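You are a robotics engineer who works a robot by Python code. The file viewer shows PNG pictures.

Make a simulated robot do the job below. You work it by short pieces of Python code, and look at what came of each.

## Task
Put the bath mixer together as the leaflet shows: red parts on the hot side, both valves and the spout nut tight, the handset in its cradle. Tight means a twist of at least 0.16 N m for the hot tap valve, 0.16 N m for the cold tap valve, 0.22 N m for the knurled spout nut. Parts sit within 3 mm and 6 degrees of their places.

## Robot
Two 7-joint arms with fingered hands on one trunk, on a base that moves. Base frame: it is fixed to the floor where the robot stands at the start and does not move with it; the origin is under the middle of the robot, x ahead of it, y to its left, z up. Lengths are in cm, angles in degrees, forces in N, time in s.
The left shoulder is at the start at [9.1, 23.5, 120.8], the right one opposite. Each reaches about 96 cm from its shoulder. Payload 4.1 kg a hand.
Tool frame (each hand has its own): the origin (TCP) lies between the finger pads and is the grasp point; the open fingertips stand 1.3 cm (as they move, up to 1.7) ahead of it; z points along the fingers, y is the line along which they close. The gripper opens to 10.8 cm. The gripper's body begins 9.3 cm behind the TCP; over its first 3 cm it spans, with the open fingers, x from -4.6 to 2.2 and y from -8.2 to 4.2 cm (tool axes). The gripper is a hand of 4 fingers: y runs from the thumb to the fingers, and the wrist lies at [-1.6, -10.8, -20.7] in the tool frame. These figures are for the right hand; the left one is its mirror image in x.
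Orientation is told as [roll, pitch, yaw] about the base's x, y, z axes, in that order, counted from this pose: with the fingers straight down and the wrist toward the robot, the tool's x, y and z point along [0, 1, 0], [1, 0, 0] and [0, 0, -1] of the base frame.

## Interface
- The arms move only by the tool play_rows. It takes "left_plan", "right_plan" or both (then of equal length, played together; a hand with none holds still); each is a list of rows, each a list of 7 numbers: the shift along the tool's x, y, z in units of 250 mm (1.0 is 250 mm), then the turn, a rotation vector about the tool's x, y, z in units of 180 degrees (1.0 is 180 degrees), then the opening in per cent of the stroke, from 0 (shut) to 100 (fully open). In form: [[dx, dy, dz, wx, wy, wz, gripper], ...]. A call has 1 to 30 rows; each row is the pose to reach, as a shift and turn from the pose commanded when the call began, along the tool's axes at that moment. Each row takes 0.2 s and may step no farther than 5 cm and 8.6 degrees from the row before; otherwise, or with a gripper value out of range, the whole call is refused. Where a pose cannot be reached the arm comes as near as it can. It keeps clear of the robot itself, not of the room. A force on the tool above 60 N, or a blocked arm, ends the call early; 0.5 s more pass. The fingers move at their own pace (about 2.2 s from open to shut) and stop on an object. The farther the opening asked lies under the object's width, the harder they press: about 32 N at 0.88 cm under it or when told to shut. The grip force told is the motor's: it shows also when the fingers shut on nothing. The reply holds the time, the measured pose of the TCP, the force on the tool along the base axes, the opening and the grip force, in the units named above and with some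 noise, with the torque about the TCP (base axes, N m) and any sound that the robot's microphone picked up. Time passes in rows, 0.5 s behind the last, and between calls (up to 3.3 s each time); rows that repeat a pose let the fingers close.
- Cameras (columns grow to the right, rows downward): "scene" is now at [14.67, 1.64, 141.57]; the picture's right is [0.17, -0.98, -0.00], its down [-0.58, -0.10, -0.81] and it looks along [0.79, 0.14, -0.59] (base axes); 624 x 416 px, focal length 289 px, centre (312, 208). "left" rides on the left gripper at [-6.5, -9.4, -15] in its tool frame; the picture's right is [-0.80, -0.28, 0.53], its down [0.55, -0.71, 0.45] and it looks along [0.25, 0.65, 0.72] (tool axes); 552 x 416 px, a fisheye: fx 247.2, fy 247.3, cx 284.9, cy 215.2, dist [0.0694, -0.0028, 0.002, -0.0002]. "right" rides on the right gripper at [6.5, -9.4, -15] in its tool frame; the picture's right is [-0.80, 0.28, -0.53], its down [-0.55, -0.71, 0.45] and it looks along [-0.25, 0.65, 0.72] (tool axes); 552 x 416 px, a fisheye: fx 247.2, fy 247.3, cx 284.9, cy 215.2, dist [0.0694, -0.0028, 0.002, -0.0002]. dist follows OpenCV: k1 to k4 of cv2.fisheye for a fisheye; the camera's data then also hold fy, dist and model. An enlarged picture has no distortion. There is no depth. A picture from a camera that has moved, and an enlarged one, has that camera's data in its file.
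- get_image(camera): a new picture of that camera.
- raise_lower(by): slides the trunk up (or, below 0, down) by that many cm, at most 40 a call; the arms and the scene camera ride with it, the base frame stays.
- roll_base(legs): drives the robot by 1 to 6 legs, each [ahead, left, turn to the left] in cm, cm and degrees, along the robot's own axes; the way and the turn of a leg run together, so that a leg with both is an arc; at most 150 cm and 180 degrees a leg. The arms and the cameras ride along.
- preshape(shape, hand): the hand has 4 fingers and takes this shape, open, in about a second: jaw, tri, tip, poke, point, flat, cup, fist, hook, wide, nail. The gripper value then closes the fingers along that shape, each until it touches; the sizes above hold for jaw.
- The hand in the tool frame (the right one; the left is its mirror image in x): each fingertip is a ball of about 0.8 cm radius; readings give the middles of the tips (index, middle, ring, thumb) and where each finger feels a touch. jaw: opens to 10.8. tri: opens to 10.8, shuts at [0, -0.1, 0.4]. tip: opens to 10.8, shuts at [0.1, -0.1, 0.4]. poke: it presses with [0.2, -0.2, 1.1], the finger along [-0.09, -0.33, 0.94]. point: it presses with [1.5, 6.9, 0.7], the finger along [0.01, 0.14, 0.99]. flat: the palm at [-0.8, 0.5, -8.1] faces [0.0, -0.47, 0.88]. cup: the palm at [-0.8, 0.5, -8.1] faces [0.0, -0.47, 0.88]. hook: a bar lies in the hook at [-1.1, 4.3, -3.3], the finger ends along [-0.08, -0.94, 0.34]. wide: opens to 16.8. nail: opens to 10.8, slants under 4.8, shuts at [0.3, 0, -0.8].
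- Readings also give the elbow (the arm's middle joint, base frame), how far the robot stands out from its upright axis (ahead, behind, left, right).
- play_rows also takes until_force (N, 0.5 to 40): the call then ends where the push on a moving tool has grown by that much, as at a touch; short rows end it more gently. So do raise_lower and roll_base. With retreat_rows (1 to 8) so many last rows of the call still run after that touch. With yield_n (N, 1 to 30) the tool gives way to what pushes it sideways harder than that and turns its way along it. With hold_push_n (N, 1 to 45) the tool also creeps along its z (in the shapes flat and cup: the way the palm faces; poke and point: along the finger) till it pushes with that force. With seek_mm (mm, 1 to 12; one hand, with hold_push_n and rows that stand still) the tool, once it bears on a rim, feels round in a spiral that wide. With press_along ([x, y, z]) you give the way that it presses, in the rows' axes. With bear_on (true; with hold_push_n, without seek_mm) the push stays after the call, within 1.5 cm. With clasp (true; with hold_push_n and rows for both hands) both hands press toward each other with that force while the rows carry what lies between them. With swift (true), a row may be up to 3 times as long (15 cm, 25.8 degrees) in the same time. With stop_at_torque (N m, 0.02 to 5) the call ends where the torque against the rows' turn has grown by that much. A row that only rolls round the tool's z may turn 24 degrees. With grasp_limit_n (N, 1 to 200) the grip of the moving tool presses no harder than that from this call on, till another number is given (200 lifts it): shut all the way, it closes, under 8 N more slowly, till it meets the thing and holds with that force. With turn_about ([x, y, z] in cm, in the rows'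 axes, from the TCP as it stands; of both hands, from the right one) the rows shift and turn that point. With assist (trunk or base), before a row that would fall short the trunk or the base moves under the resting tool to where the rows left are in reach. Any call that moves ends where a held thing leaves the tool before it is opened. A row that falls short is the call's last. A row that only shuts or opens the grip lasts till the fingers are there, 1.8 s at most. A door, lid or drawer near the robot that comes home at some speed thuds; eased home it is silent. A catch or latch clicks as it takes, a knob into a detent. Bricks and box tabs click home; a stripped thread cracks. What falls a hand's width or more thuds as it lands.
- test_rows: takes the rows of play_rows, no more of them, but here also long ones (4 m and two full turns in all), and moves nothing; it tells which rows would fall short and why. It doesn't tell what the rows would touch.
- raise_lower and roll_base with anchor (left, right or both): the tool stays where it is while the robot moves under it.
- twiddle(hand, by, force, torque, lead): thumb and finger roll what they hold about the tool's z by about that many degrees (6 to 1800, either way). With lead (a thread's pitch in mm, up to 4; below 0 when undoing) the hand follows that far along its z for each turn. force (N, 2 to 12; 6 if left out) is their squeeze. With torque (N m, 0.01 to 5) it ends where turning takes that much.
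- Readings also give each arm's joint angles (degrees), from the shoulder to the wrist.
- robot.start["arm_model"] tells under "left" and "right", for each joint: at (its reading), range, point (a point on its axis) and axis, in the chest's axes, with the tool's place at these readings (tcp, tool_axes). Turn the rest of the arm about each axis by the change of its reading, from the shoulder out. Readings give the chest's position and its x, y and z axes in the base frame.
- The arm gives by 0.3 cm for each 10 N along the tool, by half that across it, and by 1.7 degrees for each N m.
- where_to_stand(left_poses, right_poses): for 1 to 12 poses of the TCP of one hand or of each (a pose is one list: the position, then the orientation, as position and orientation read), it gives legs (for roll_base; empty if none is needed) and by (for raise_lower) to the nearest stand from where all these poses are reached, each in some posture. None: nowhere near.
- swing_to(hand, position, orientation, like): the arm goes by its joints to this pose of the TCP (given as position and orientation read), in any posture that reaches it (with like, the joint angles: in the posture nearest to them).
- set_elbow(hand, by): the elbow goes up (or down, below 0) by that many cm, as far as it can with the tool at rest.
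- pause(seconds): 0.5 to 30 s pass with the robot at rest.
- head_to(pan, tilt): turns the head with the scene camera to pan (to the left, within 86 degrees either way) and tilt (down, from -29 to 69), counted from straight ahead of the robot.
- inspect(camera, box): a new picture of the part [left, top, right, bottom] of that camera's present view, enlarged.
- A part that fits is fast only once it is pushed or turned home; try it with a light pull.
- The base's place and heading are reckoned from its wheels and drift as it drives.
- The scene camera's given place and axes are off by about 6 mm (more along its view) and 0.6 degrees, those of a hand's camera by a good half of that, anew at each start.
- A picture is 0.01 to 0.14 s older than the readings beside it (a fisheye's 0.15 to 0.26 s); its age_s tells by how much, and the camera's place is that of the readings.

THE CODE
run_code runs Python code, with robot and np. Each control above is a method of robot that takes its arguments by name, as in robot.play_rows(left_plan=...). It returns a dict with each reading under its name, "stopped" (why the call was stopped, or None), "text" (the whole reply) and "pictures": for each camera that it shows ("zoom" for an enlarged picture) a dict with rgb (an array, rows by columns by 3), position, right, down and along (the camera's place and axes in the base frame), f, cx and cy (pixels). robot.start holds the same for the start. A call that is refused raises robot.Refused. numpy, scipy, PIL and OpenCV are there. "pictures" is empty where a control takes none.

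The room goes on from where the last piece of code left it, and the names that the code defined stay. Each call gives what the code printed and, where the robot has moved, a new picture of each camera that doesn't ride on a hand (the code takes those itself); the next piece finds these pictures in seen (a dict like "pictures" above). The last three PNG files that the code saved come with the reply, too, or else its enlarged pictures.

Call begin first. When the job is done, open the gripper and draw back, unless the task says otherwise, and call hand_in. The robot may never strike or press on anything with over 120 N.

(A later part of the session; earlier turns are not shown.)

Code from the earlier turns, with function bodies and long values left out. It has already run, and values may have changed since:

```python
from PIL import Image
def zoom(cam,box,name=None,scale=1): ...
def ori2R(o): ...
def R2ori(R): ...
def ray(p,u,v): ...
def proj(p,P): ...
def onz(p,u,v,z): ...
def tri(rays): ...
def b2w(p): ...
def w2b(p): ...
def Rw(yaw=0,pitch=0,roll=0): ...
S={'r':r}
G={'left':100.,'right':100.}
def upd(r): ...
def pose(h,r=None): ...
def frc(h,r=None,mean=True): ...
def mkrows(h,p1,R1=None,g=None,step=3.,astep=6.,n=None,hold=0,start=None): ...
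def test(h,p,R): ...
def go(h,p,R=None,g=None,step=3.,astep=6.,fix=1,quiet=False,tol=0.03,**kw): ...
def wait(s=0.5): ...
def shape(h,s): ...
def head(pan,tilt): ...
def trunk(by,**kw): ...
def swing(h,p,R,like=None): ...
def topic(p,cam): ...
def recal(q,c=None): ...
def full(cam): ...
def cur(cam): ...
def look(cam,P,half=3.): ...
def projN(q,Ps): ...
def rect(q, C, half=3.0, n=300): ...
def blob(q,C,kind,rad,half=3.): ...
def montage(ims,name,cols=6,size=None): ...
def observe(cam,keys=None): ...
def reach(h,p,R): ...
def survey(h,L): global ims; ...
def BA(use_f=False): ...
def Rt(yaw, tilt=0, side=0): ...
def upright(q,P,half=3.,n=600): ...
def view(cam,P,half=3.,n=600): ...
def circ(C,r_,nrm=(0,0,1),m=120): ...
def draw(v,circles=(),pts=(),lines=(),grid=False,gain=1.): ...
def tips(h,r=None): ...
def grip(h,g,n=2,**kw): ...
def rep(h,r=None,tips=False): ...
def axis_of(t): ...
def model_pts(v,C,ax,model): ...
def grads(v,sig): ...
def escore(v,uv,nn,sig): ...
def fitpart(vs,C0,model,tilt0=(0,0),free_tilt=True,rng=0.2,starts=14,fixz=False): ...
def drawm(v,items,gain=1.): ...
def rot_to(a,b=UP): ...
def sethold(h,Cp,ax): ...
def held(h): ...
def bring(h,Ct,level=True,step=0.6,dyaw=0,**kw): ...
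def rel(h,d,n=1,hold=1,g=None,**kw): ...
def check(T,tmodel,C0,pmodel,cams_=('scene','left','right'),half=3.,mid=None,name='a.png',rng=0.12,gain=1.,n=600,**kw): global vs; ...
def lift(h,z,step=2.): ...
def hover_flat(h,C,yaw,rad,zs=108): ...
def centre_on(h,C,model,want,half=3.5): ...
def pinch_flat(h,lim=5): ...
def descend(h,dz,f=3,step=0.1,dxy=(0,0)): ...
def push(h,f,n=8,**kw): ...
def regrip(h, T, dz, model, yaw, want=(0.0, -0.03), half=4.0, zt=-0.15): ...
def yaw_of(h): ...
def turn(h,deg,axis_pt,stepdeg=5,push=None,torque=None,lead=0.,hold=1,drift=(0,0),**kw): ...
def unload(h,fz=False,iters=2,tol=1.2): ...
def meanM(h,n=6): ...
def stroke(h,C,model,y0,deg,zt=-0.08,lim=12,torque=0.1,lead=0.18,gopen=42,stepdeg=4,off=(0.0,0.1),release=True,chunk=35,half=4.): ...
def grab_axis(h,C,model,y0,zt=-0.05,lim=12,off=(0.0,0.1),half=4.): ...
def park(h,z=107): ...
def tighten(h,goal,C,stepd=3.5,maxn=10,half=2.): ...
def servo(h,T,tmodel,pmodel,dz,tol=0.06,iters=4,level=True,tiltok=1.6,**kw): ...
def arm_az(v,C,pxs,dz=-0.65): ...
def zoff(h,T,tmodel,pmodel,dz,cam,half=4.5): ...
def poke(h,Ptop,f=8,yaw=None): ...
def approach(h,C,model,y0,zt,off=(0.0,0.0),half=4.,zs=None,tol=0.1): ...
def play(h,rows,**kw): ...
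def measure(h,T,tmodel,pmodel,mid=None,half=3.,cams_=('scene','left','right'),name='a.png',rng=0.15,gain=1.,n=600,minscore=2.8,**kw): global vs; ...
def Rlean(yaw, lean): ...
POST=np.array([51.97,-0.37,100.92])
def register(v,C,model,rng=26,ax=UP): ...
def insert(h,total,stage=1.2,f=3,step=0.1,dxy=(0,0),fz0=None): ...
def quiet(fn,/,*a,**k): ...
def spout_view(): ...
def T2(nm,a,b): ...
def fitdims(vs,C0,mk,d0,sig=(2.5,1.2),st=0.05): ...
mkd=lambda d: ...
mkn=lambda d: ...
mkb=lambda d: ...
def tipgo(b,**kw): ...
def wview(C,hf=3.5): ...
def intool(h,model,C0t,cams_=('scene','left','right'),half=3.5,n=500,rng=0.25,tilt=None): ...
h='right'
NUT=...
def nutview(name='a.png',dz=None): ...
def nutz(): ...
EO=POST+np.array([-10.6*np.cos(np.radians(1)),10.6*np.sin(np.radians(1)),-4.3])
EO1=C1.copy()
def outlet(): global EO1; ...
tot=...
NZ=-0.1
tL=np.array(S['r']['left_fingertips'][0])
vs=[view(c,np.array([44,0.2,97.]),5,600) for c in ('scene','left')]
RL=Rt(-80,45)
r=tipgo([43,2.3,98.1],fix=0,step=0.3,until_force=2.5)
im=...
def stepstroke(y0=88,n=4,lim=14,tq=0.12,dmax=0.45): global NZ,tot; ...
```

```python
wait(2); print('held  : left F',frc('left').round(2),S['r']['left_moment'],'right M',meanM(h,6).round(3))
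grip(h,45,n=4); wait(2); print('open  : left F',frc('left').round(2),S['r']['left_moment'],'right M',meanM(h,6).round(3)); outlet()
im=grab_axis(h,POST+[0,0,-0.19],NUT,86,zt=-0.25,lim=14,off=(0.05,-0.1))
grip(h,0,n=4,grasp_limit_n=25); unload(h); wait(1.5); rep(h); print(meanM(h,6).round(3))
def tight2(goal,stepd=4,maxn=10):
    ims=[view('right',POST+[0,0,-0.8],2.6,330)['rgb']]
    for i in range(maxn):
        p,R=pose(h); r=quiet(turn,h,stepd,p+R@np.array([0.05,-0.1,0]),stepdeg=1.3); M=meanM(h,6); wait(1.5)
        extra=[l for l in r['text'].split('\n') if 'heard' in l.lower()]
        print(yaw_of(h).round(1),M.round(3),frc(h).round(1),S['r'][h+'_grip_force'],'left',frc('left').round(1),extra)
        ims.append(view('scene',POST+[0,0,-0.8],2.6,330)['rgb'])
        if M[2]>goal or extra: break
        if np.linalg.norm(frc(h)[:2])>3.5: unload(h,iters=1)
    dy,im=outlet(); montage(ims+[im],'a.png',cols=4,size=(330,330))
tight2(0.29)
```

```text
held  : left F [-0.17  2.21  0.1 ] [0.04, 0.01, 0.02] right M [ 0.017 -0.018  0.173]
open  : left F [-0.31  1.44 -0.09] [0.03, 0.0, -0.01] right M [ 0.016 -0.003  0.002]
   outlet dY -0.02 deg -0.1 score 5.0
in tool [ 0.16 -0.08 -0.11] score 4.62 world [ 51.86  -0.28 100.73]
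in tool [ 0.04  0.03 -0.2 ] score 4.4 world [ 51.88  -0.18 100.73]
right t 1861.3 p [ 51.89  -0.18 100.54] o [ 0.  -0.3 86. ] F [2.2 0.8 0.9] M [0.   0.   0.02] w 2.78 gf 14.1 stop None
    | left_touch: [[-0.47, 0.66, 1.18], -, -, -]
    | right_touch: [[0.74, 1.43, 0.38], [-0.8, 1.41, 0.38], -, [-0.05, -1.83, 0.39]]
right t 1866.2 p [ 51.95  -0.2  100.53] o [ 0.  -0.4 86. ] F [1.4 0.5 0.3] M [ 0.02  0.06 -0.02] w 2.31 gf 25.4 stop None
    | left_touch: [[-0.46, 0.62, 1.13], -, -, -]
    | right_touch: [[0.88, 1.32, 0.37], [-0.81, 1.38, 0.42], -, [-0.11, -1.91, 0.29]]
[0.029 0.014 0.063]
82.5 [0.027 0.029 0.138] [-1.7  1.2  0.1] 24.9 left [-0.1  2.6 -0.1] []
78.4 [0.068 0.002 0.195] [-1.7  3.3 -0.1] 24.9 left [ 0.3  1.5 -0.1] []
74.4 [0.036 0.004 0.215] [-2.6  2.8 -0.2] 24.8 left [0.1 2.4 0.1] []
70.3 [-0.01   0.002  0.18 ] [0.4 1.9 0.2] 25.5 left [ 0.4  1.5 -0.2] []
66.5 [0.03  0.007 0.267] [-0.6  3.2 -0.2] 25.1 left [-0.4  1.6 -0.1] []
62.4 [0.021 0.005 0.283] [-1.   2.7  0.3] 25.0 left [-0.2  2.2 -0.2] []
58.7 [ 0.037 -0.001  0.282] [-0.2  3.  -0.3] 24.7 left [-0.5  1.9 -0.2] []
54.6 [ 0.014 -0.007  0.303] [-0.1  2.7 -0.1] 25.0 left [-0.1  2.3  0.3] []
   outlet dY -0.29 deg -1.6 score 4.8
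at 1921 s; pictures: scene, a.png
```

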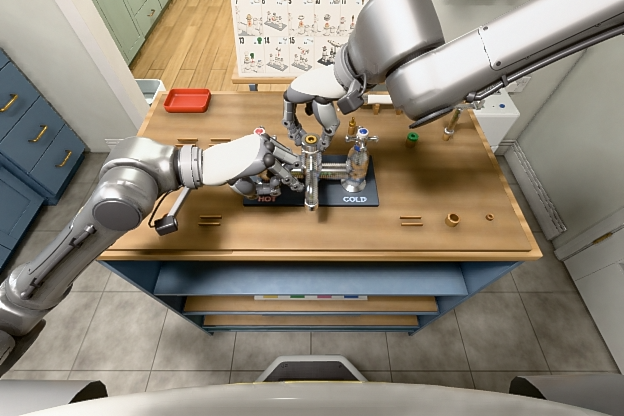

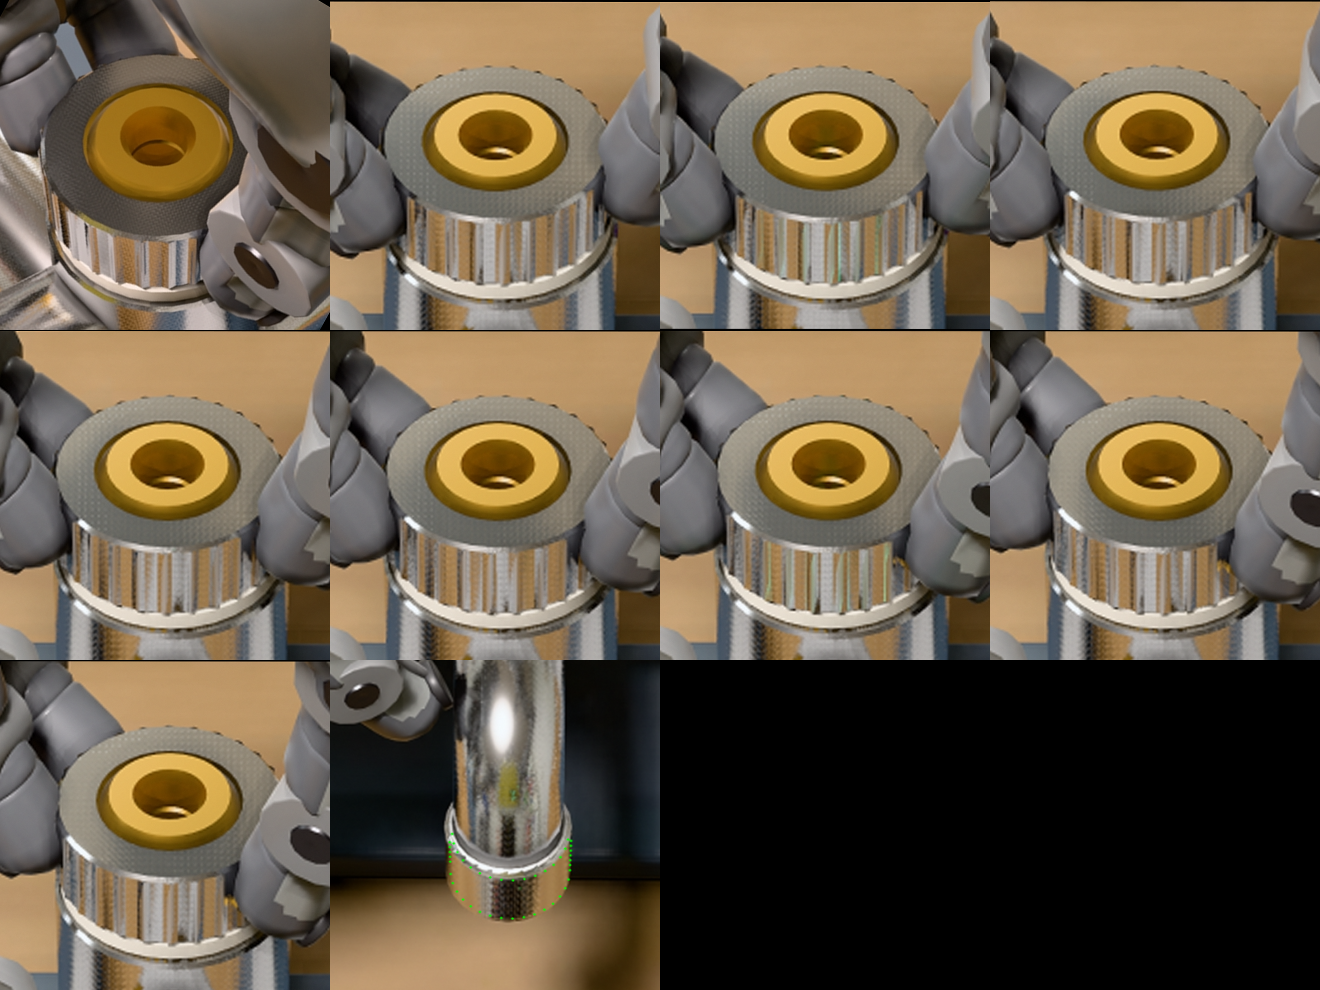

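```python
rel('left',[0,0.22,0]); wait(1); print(frc('left')); outlet()
def knurl():
    v=view('scene',POST+[0,0,-0.2],2.2,600); th=np.radians(np.arange(-50,50,0.25)); out=[]
    P=np.stack([POST[0]+1.83*np.cos(th),POST[1]+1.83*np.sin(th),np.full(len(th),POST[2]-0.25)],1)
    return v
ims=[]
for i in range(7):
    p,R=pose(h); r=quiet(turn,h,3,p+R@np.array([0.05,-0.1,0]),stepdeg=1.0); M=meanM(h,6); wait(1)
    extra=[l for l in r['text'].split('\n') if 'heard' in l.lower()]
    print(yaw_of(h).round(1),M.round(3),frc(h).round(1),S['r'][h+'_grip_force'],'left',frc('left').round(1),extra)
    ims.append(knurl()['rgb'][100:260]); outlet()
    if M[2]>0.38 or extra: break
    if np.linalg.norm(frc(h)[:2])>4: unload(h,iters=1)
Image.fromarray(np.vstack(ims)).save('a.png')
```

```text
[-0.101  0.807  0.17 ]
   outlet dY -0.23 deg -1.3 score 5.1
51.3 [ 0.049 -0.011  0.112] [ 0.1  3.6 -0.2] 24.8 left [ 0.   0.3 -0.1] []
   outlet dY 0.14 deg 0.8 score 5.1
48.7 [ 0.019 -0.02   0.133] [1.1 2.4 0. ] 24.9 left [-0.1  0.5 -0. ] []
   outlet dY 0.28 deg 1.5 score 5.0
45.5 [ 0.073 -0.03   0.232] [2.1 1.9 0.2] 24.9 left [-0.3  0.7 -0.1] []
   outlet dY 0.36 deg 2.0 score 5.1
42.5 [ 0.031 -0.007  0.192] [ 2.5  1.9 -0.1] 24.9 left [0.1 1.1 0.1] []
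   outlet dY 0.56 deg 3.0 score 5.1
39.7 [ 0.04  -0.062  0.255] [ 2.5 -0.3  0.3] 24.6 left [-0.2  4.3 -0.2] []
   outlet dY 0.5 deg 2.7 score 5.2
36.4 [ 0.041 -0.037  0.235] [2.9 0.  0. ] 25.3 left [ 0.2  2.2 -0.2] []
   outlet dY 0.55 deg 3.0 score 5.1
33.7 [ 0.045 -0.056  0.255] [1.  1.9 0. ] 25.0 left [-1.4  5.5 -0.1] []
   outlet dY 0.53 deg 2.9 score 5.1
at 1960 s; pictures: scene, a.png
```

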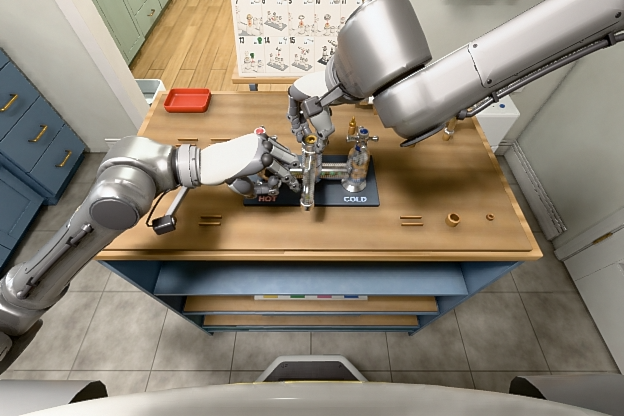

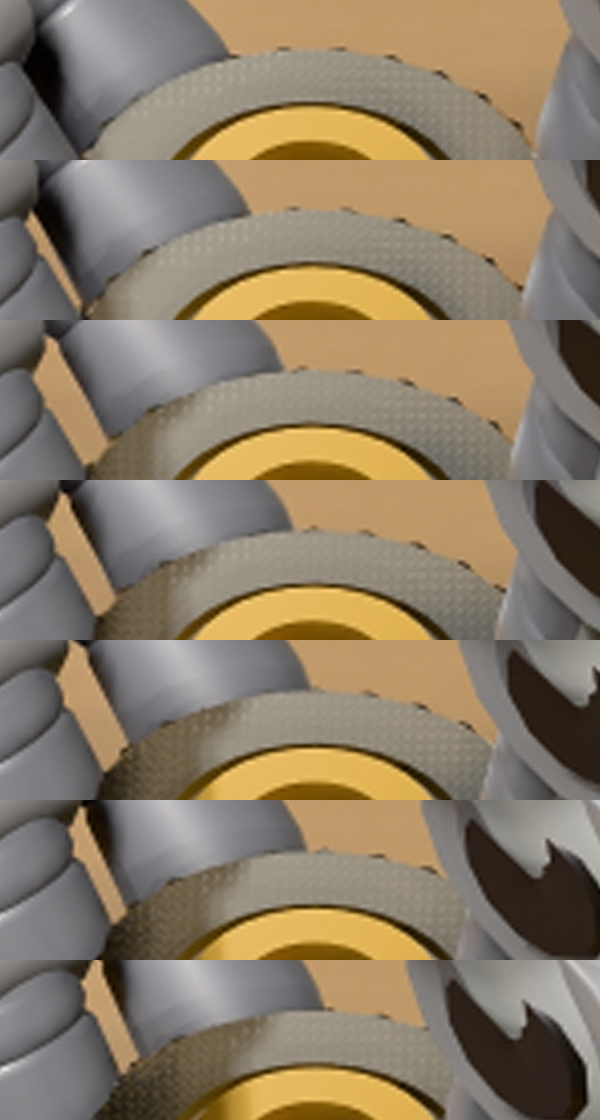

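```python
from scipy.ndimage import map_coordinates, gaussian_filter
def kphase():
    v=view('scene',POST+[0,0,-0.2],2.2,600); g=v['rgb'].astype(float).mean(2)
    th=np.radians(np.arange(-38.6,12.9,0.2)); best=None
    for rr in np.arange(1.72,1.95,0.015):
        P=np.stack([POST[0]+rr*np.cos(th),POST[1]+rr*np.sin(th),np.full(len(th),POST[2]-0.22)],1); uv=projN(v,P)
        s=map_coordinates(g,[uv[:,1],uv[:,0]],order=1); s=s-np.polyval(np.polyfit(th,s,2),th)
        c=np.mean(s*np.exp(-1j*28*th))
        if best is None or abs(c)>abs(best): best=c
    return round((np.degrees(np.angle(best))/28)%(360/28),1),round(abs(best),1),v['rgb'][100:260]
def status(tag=''):
    global EO1
    wait(1); FL=frc('left'); M=meanM(h,3); ph,a,im=kphase(); dy,_=quiet(outlet)
    print(tag,'yaw',yaw_of(h).round(1),'Mz',M[2].round(3),'FR',frc(h).round(1),'FL',FL.round(1),'spout',round(np.degrees(dy/10.6),1),'knurl',ph,a,'Ltip',tips('left')[0].round(2)); return im
ims=[status('start')]
for i in range(5):
    r=rel('left',[0,-0.17,0],n=2,until_force=8); print('  at once',frc('left').round(1),r['right_moment'][2]); ims.append(status())
    if r.get('stopped') or frc('left')[1]>9: break
Image.fromarray(np.vstack(ims)).save('a.png')
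```

```text
start yaw 33.7 Mz 0.233 FR [ 1.2  2.2 -0.1] FL [-0.8  5.5 -0.1] spout 2.6 knurl 1.4 4.6 Ltip [42.95  2.02 98.29]
  at once [1.3 6.1 0.2] 0.21
 yaw 33.6 Mz 0.233 FR [1.5 1.5 0.1] FL [ 0.5  4.2 -0.1] spout 2.3 knurl 1.8 4.1 Ltip [42.9   1.86 98.31]
  at once [1.6 3.9 1.6] 0.22
 yaw 33.5 Mz 0.17 FR [1.7 0.5 0. ] FL [ 0.1  1.2 -0.2] spout 2.9 knurl 4.3 6.4 Ltip [42.7   2.08 98.1 ]
  at once [-0.2  8.3 -0.3] 0.15
 yaw 33.6 Mz 0.187 FR [ 2.3 -1.5  0.3] FL [-1.9  9.8  0.1] spout 0.1 knurl 4.9 5.8 Ltip [42.96  1.72 98.2 ]
at 1974 s; pictures: scene, a.png
```

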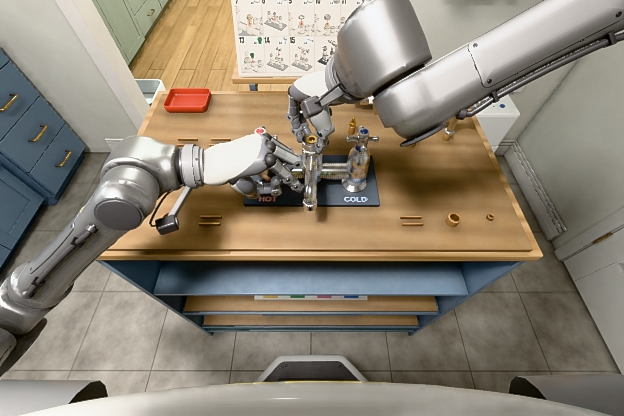

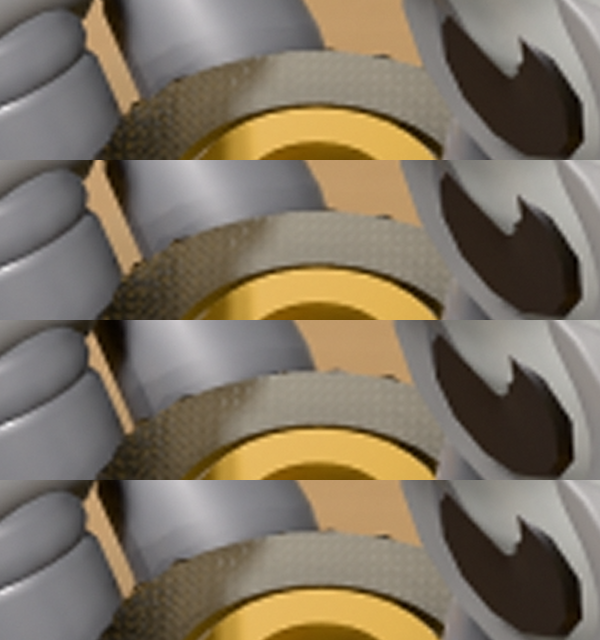

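```python
ims=[status('loaded')]
rel('left',[0,0.25,0],n=2); ims.append(status('back .25'))
rel('left',[0,0.6,0],n=2); ims.append(status('back .85'))
wait(3); ims.append(status('later'))
Image.fromarray(np.vstack(ims)).save('a.png')
montage([view('scene',POST+[0,0,-3],4.5,600)['rgb'],view('left',POST+[-2,0,-3],6,600)['rgb'],view('right',POST+[0,0,-3],4.5,600)['rgb']],'b.png',cols=3)
```

```text
loaded yaw 33.7 Mz 0.227 FR [ 2.2 -0.9  0. ] FL [-1.1  9.3  0.2] spout 0.1 knurl 4.8 5.9 Ltip [43.07  1.74 98.26]
back .25 yaw 33.4 Mz 0.17 FR [ 2.8 -0.5  0.1] FL [ 0.2  6.2 -0.2] spout 0.3 knurl 5.3 4.5 Ltip [42.94  1.72 98.32]
back .85 yaw 33.3 Mz 0.093 FR [ 2.5  0.8 -0.2] FL [-0.1 -0.   0.1] spout 1.2 knurl 5.1 4.0 Ltip [42.81  2.24 98.27]
later yaw 33.4 Mz 0.077 FR [ 0.7 -0.  -0. ] FL [ 0.3 -0.1 -0.1] spout 2.1 knurl 6.1 6.8 Ltip [42.8   2.23 98.28]
at 1989 s; pictures: scene, a.png, b.png
```

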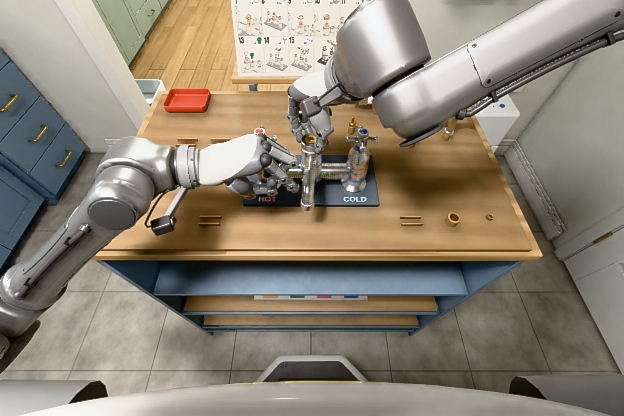

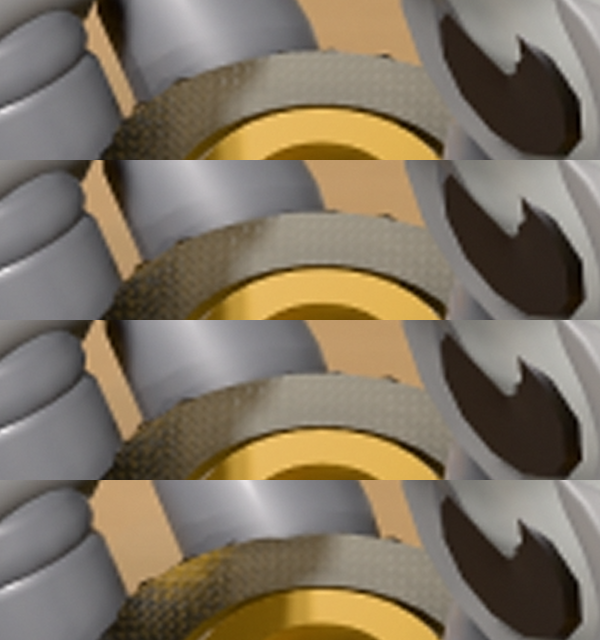

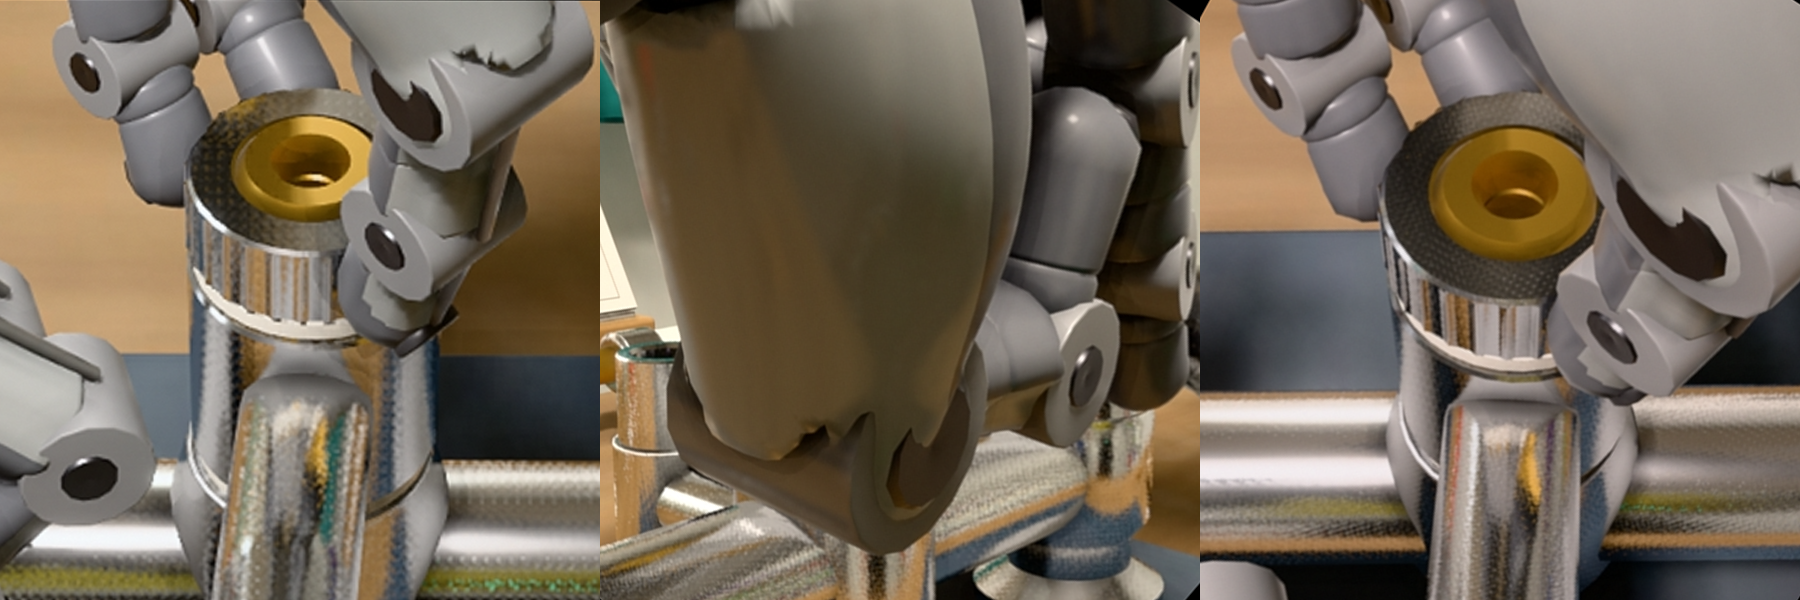

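```python
rel('left',[0,1.2,0],n=3)
grip(h,45,n=4); wait(1.5); ims=[status('released')]
im=grab_axis(h,POST+[0,0,-0.21],NUT,88,zt=-0.05,lim=14,off=(0.05,-0.1))
grip(h,0,n=4,grasp_limit_n=20); unload(h); rep(h); ims.append(status('gripped'))
for i in range(6):
    p,R=pose(h); r=quiet(turn,h,4,p+R@np.array([0.05,-0.1,0]),stepdeg=1.3); print('  at once',r['right_moment'][2],[l for l in r['text'].split('\n') if 'heard' in l]); ims.append(status())
    if meanM(h,2)[2]>0.34 or abs(EO1[1]-EO[1])>1.4: break
    if np.linalg.norm(frc(h)[:2])>4: unload(h,iters=1)
Image.fromarray(np.vstack(ims)).save('a.png')
montage([view('scene',POST+[0,0,-3],4.5,600)['rgb'],view('right',POST+[0,0,-3],4.5,600)['rgb']],'b.png',cols=2)
```

```text
released yaw 33.3 Mz 0.01 FR [-0.3 -0.1  0.1] FL [-0.1 -0.2 -0.1] spout 2.3 knurl 5.7 3.4 Ltip [42.83  3.48 98.25]
in tool [ 0.2  -0.3   0.03] score 4.53 world [ 51.81  -0.52 100.71]
in tool [0.   0.09 0.12] score 4.37 world [ 51.85  -0.51 100.71]
right t 2009.5 p [ 51.93  -0.26 100.69] o [-0.1  0.1 88. ] F [-0.6  0.3  1.6] M [0.02 0.03 0.05] w 2.68 gf 14.0 stop None
    | right_touch: [[0.83, 1.29, 0.34], [-0.79, 1.26, 0.5], -, [0.03, -1.98, 0.33]]
right t 2011.4 p [ 51.93  -0.24 100.69] o [-0.1  0.  88.1] F [-0.5 -0.9  2.2] M [-0.01  0.02  0.12] w 2.52 gf 20.0 stop None
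    | right_touch: [[0.83, 1.33, 0.42], [-0.74, 1.3, 0.29], -, [0.03, -1.91, 0.22]]
gripped yaw 88.1 Mz 0.053 FR [-0.1 -0.4  2.4] FL [-0.  -0.3 -0.1] spout 2.8 knurl 5.7 4.9 Ltip [42.82  3.47 98.25]
  at once 0.17 []
 yaw 84.1 Mz 0.11 FR [ 0.9 -0.9 -0.2] FL [-0.  -0.2 -0.1] spout 4.2 knurl 7.7 4.8 Ltip [42.84  3.46 98.25]
  at once 0.2 []
 yaw 80.3 Mz 0.157 FR [-1.3 -1.6 -0.1] FL [0.  0.1 0.4] spout 6.1 knurl 9.2 4.6 Ltip [42.82  3.45 98.25]
  at once 0.13 []
 yaw 76.2 Mz 0.127 FR [-1.2  0.1  2.6] FL [-0.3  0.1  0.3] spout 7.5 knurl 10.5 5.6 Ltip [42.81  3.48 98.25]
  at once 0.19 []
 yaw 72.1 Mz 0.137 FR [-1.5  0.3 -0.4] FL [-0.1 -0.2 -0.1] spout 9.2 knurl 12.0 4.4 Ltip [42.82  3.48 98.25]
at 2034 s; pictures: scene, a.png, b.png
```

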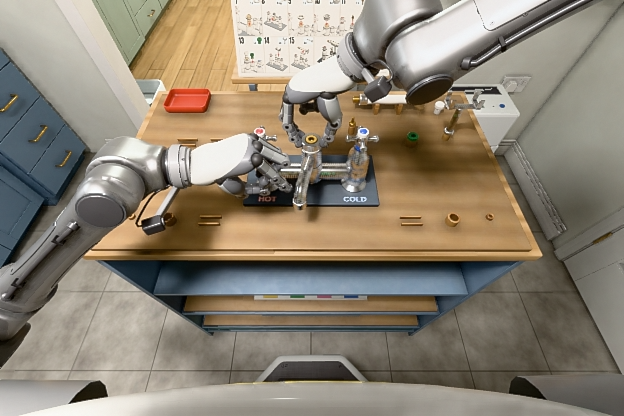

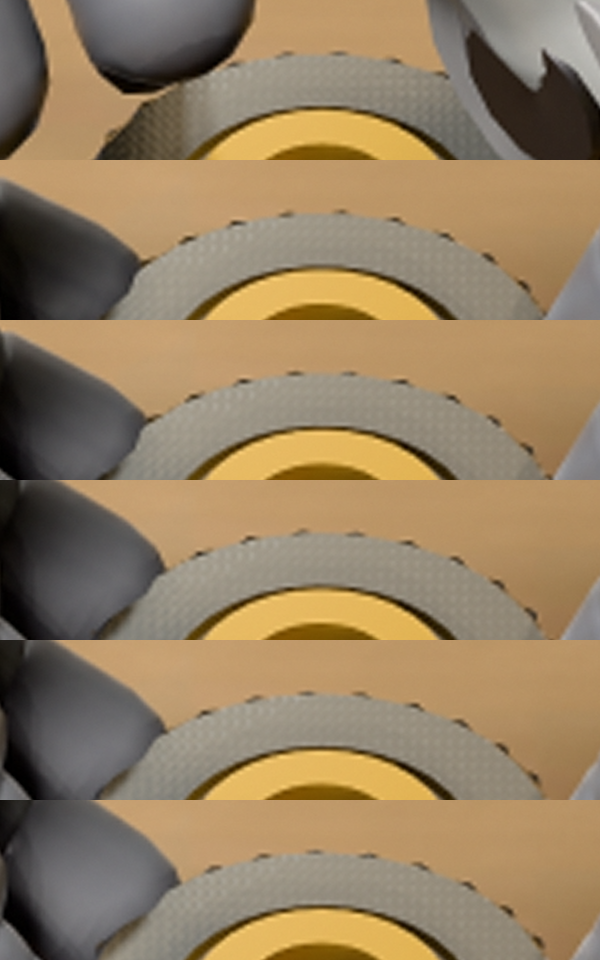

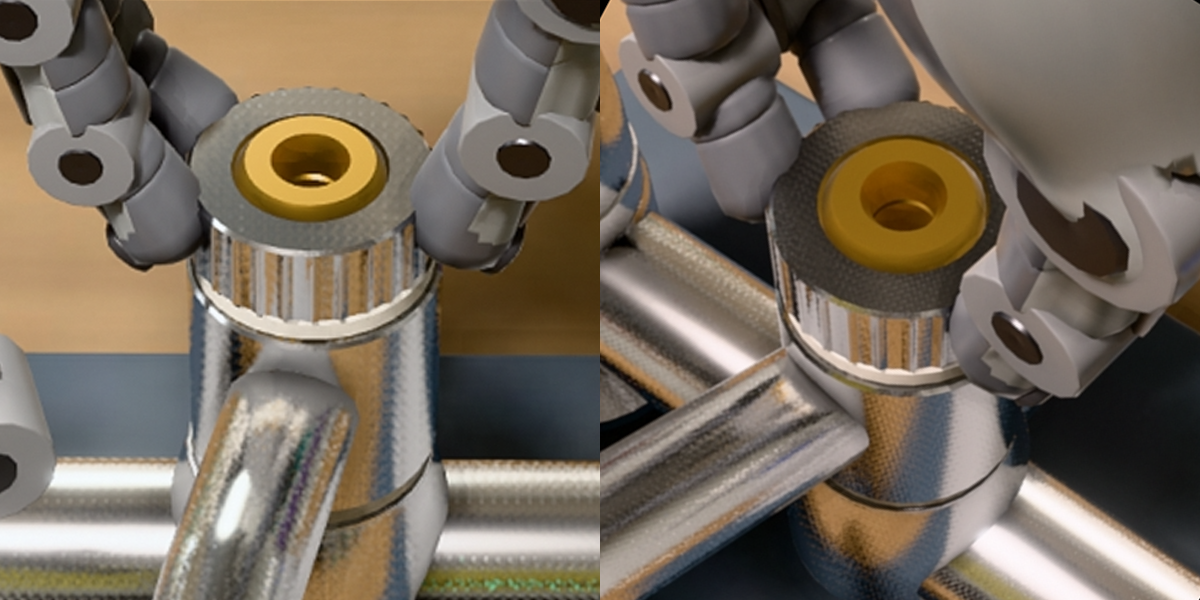

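```python
def relc(hh,d,n=2,hold=1,**kw):
    # shift from the commanded pose
    R=pose(hh)[1]; e=R.T@np.array(d,float)/25
    rows=[[float(x) for x in e*(i+1)/n]+[0,0,0,G[hh]] for i in range(n)]; return play(hh,rows+[rows[-1]]*hold,**kw)
def status(tag='',w=0.5):
    wait(w); FL=frc('left'); M=meanM(h,2); ph,a,im=kphase(); dy,_=quiet(outlet)
    print(tag,'yaw',yaw_of(h).round(1),'Mz',M[2].round(3),'FR',frc(h).round(1),'FL',FL.round(1),'spout',round(np.degrees(dy/10.6),1),'knurl',ph,a,'Ltip',tips('left')[0].round(2),S['r'].get('left_touch')); return im
ims=[]
for i in range(9):
    r=relc('left',[0,-0.25,0],until_force=10); ims.append(status('FL0 %s'%frc('left').round(1)))
    if r.get('stopped') or frc('left')[1]>12 or EO1[1]-EO[1]<0.1: break
Image.fromarray(np.vstack(ims)).save('a.png')
```

```text
FL0 [ 0.1 -0.3  0.2] yaw 72.2 Mz 0.145 FR [-1.9  0.5 -0.2] FL [0.4 0.5 0.1] spout 9.4 knurl 12.3 4.8 Ltip [42.71  3.11 98.25] [[-0.57, 0.31, 1.24], None, None, None]
FL0 [ 2.   1.9 -0.6] yaw 72.1 Mz 0.145 FR [-1.6 -1.1 -0.1] FL [ 1.4  2.4 -0.4] spout 8.7 knurl 11.9 5.4 Ltip [42.8   3.11 98.36] [[-0.47, 0.41, 1.09], None, None, None]
FL0 [-0.1  7.3 -0.2] yaw 72.2 Mz 0.17 FR [-1.1 -1.3 -0.1] FL [-0.4  6.8  0.5] spout 7.6 knurl 11.1 4.8 Ltip [42.81  2.95 98.36] [[-0.44, 0.43, 0.98], None, None, None]
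FL0 [-0.1  7.3  0.7] yaw 72.2 Mz 0.195 FR [-1.1 -1.6  0.4] FL [-0.1  7.3  0.8] spout 6.4 knurl 10.4 4.5 Ltip [42.83  2.69 98.16] [[-0.56, 0.41, 0.97], None, None, None]
FL0 [-0.8  8.2 -0.5] yaw 72.2 Mz 0.17 FR [-1.  -1.  -0.1] FL [-1.5  8.6  0.2] spout 5.4 knurl 10.7 4.3 Ltip [42.71  2.55 98.27] [[-0.6, 0.31, 0.9], None, None, None]
FL0 [-0.4  4.1  0.2] yaw 72.2 Mz 0.21 FR [-0.5 -2.   0. ] FL [-0.6  4.9  0.1] spout 4.4 knurl 10.0 4.8 Ltip [42.73  2.27 98.07] [[-0.59, 0.35, 0.78], None, None, None]
FL0 [-0.8  8.9 -0.3] yaw 72.3 Mz 0.215 FR [-1.2 -2.3  1.1] FL [-0.6  8.8 -0.1] spout 3.0 knurl 9.5 4.0 Ltip [42.89  2.07 98.29] [[-0.6, 0.62, 0.83], None, None, None]
FL0 [0.2 4.9 0.3] yaw 72.3 Mz 0.21 FR [-1.6 -1.1  0.6] FL [1.3 5.7 0.8] spout 2.5 knurl 9.5 4.2 Ltip [42.82  1.97 97.99] [[-0.53, 0.19, 0.73], None, None, None]
FL0 [-1.  10.9 -1.3] yaw 72.3 Mz 0.27 FR [-2.6 -2.8  0.7] FL [-1.5 10.6 -0. ] spout -0.0 knurl 7.7 4.2 Ltip [42.69  1.65 98.08] [[-0.65, 0.41, 0.86], None, None, None]
at 2058 s; pictures: scene, a.png
```

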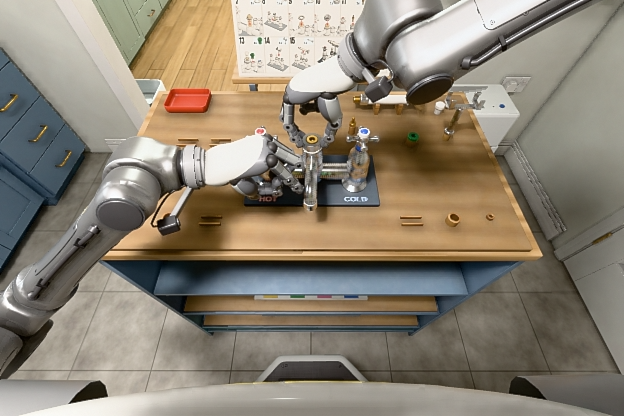

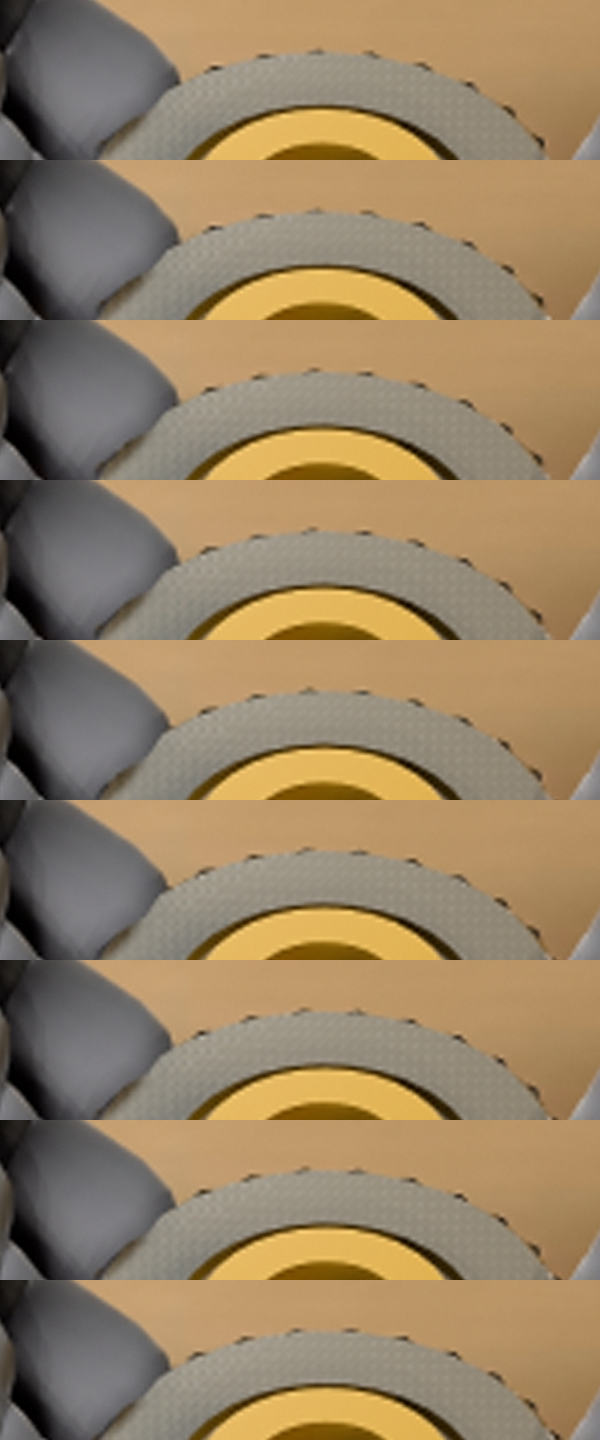

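```python
relc('left',[0,0.3,0]); status('eased')
grip(h,45,n=4); wait(1); status('open')
relc('left',[0,2,0],n=3); status('free')
lift(h,108)
tipgo([44,20,101],fix=0,quiet=True,step=2)
go('left',[53,19,93.5],Rt(-50,45),fix=0,step=2,until_force=5); wait(1)
vs=[view('left',POST+[0,0,-3.2],4.2,900),view('left',POST+[0,0,-1.2],2.3,900)]
montage([v['rgb'] for v in vs],'a.png',cols=2); print(vs[0]['position'])
```

```text
eased yaw 72.3 Mz 0.28 FR [-2.3 -1.9  0.5] FL [-1.5  8.5 -0. ] spout -1.2 knurl 7.1 4.2 Ltip [42.83  1.3  98.23] [[-0.53, 0.7, 1.14], None, None, None]
open yaw 71.9 Mz -0.02 FR [-0.1 -0.1  0.3] FL [ 0.2 -0.   0.1] spout -1.3 knurl 6.2 3.4 Ltip [42.81  1.56 98.25] None
free yaw 71.9 Mz 0.015 FR [ 0.1 -0.6  0.1] FL [-0.1 -0.1  0.1] spout -1.2 knurl 6.2 3.6 Ltip [42.73  3.58 98.46] None
left t 2075.9 p [52.94 19.14 93.47] o [ -0.2 -45.  -50. ] F [ 0.8 -0.2  0. ] M [-0.02 -0.02 -0.01] w 0.0 gf 0.1 stop None
[36.895 27.793 97.213]
at 2077 s; pictures: scene, a.png
```

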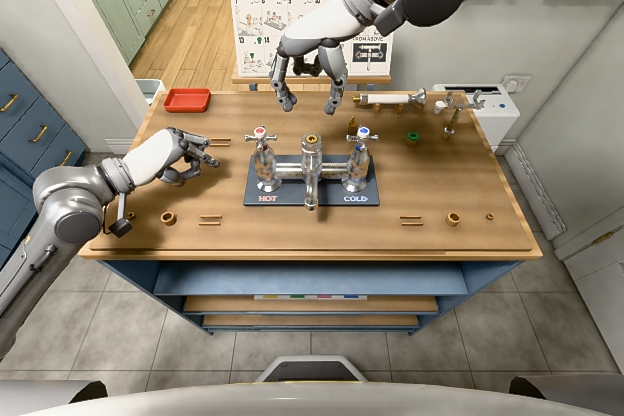

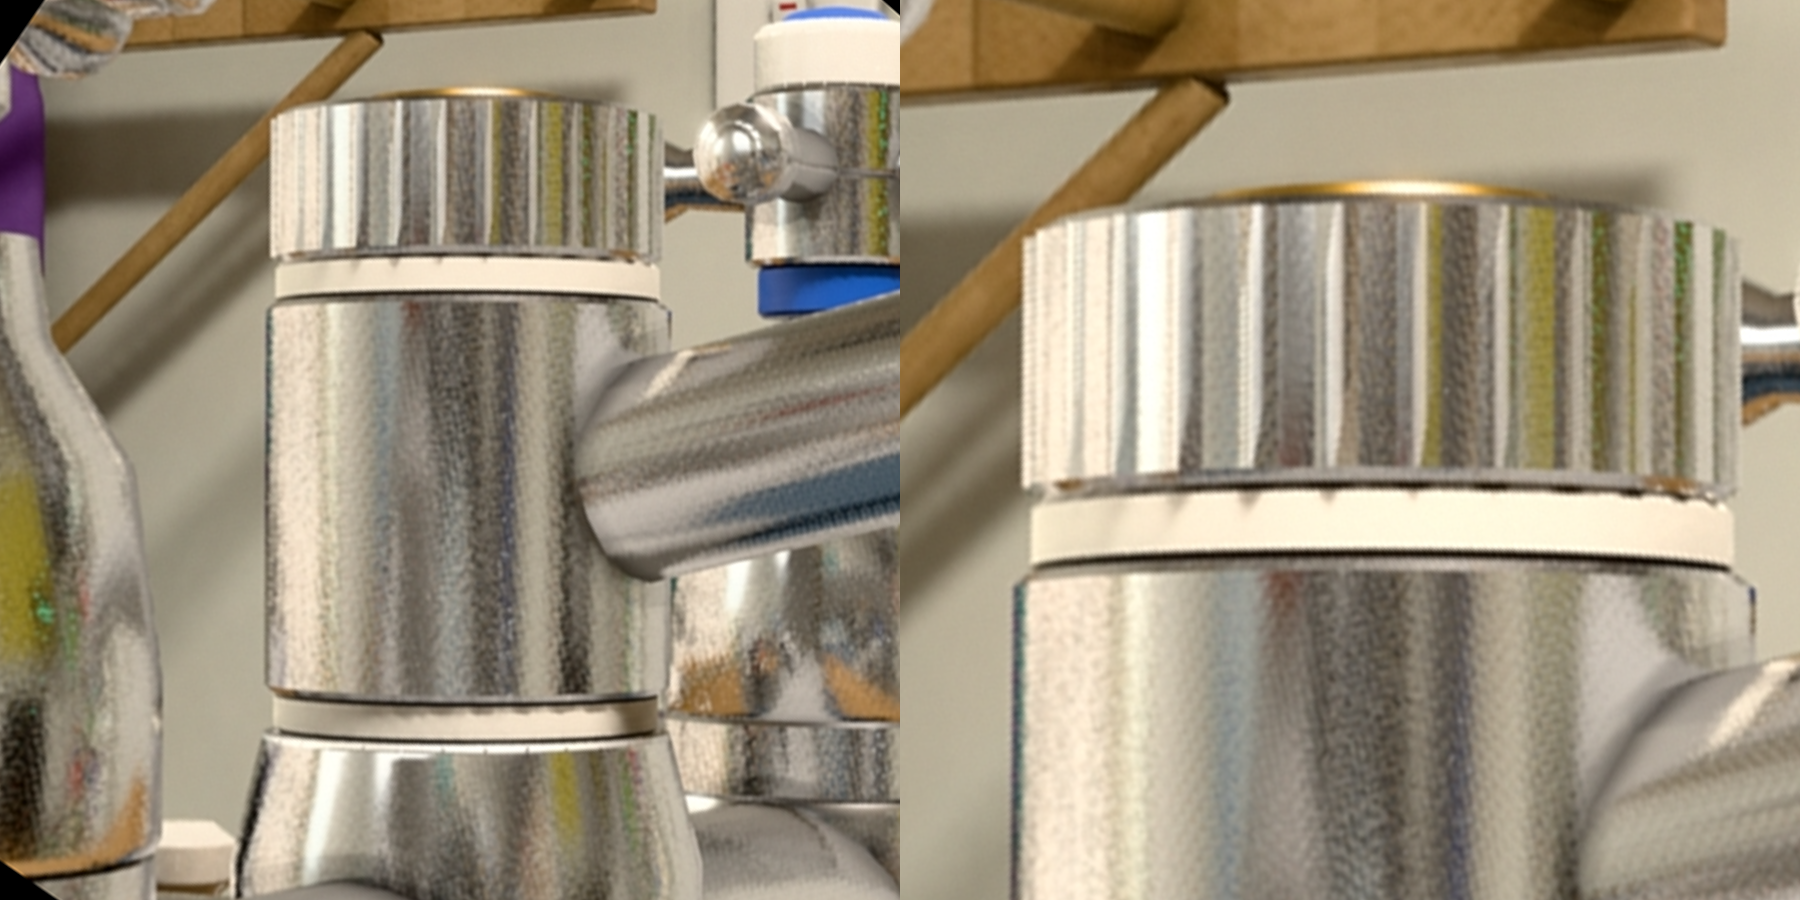

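```python
go('left',[46,20,101],RL,fix=0,quiet=True,step=2)
r=tipgo([43,4,98.1],fix=1,tol=0.1,step=1.5,until_force=3,quiet=True); assert not r.get('stopped')
r=tipgo([42.9,1.75,98.1],fix=0,step=0.25,until_force=2.5); wait(.5); status('stop set')
im=grab_axis(h,POST+[0,0,-0.21],NUT,88,zt=-0.22,lim=14,off=(0.05,-0.1))
grip(h,0,n=4,grasp_limit_n=30); unload(h); rep(h)
KA=0.; kp=kphase()[0]
def qstep(deg=8,stepdeg=2.7):
    global KA,kp
    p,R=pose(h); r=quiet(turn,h,deg,p+R@np.array([0.05,-0.1,0]),stepdeg=stepdeg); M0=r['right_moment'][2]; FL=frc('left'); FR=frc(h)
    ph,a,im=kphase(); d=(ph-kp+3)%(360/28)-3; KA+=d; kp=ph; dy,_=quiet(outlet); wait(.5); M1=S['r']['right_moment'][2]
    ex=[l for l in r['text'].split('\n') if 'heard' in l]
    print('yaw',yaw_of(h).round(1),'Mz',M0,M1,'nut',round(KA,1),'(%.1f)'%d,a,'spout',round(np.degrees(dy/10.6),1),'FL',FL.round(1),'FR',FR.round(1),'w',S['r']['right_opening'] if 'right_opening' in S['r'] else '',ex,r.get('stopped') or '')
    return max(M0,M1),ex,im,r
ims=[]
for i in range(6):
    M,ex,im,r=qstep(); ims.append(im)
    if M>0.5 or ex or r.get('stopped') or frc('left')[1]>14: break
    if np.linalg.norm(frc(h)[:2])>5: unload(h,iters=1)
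rep(h); Image.fromarray(np.vstack(ims)).save('a.png')
montage([view('scene',POST+[0,0,-2],4,600)['rgb'],view('right',POST+[0,0,-2],4,600)['rgb']],'b.png',cols=2)
```

```text
left t 2088.4 p [43.24  1.88 98.5 ] o [  0.1 -44.9 -80.5] F [-0.5 -0.1  0.1] M [-0.01  0.01  0.  ] w 0.0 gf 0.0 stop None
stop set yaw 71.9 Mz 0.005 FR [ 0.2  0.2 -0.2] FL [-0.3 -0.2 -0.4] spout -1.3 knurl 6.9 2.9 Ltip [42.93  1.61 98.28] None
in tool [ 0.13 -0.16 -0.14] score 4.54 world [ 51.87  -0.57 100.71]
in tool [ 0.24 -0.12 -0.23] score 4.54 world [ 51.84  -0.55 100.71]
right t 2102.9 p [ 51.78  -0.52 100.35] o [ 0.1  0.3 87.7] F [-0.6  0.3 -0.1] M [ 0.09 -0.02  0.  ] w 2.81 gf 13.7 stop None
    | right_touch: [[0.75, 1.52, 0.41], [-0.81, 1.51, 0.39], -, [-0.13, -1.82, 0.33]]
right t 2104.8 p [ 51.76  -0.53 100.36] o [ 0.1  0.2 87.5] F [-0.4  0.6  0.3] M [ 0.01  0.03 -0.02] w 2.32 gf 30.5 stop None
    | right_touch: [[0.84, 1.38, 0.45], [-0.98, 1.52, 0.41], -, [-0.15, -1.74, 0.3]]
yaw 80.1 Mz 0.08 0.09 nut 0.9 (0.9) 4.2 spout -1.0 FL [-0.3 -0.6 -0.1] FR [-1.6  1.5  0.9] w  [] 
yaw 71.8 Mz 0.16 0.18 nut 7.1 (6.2) 4.3 spout 0.2 FL [ 0.6  0.8 -0.1] FR [-4.2  0.7 -0.2] w  [] 
yaw 64.1 Mz 0.23 0.24 nut 7.2 (0.1) 3.8 spout 0.6 FL [0.3 1.3 0. ] FR [-2.9  1.5  2.1] w  [] 
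yaw 56.0 Mz 0.19 0.17 nut 14.5 (7.3) 3.2 spout 1.6 FL [-0.2  1.1  0.7] FR [-1.8  2.3  0.5] w  [] 
yaw 48.7 Mz 0.47 0.51 nut 14.9 (0.4) 3.5 spout 1.6 FL [-0.1  3.4 -0.2] FR [-1.5  2.2  0.6] w  [] 
right t 2114.0 p [ 51.72  -0.31 100.62] o [-0.  -0.2 48.7] F [-1.7  2.2 -0.4] M [ 0.03 -0.    0.51] w 2.12 gf 29.7 stop None
    | left_touch: [[-0.57, 0.49, 0.96], -, -, -]
    | right_touch: [[0.85, 1.3, 0.34], [-0.6, 1.67, 0.45], -, [-0.04, -1.87, 0.31]]
at 2114 s; pictures: scene, a.png, b.png
```

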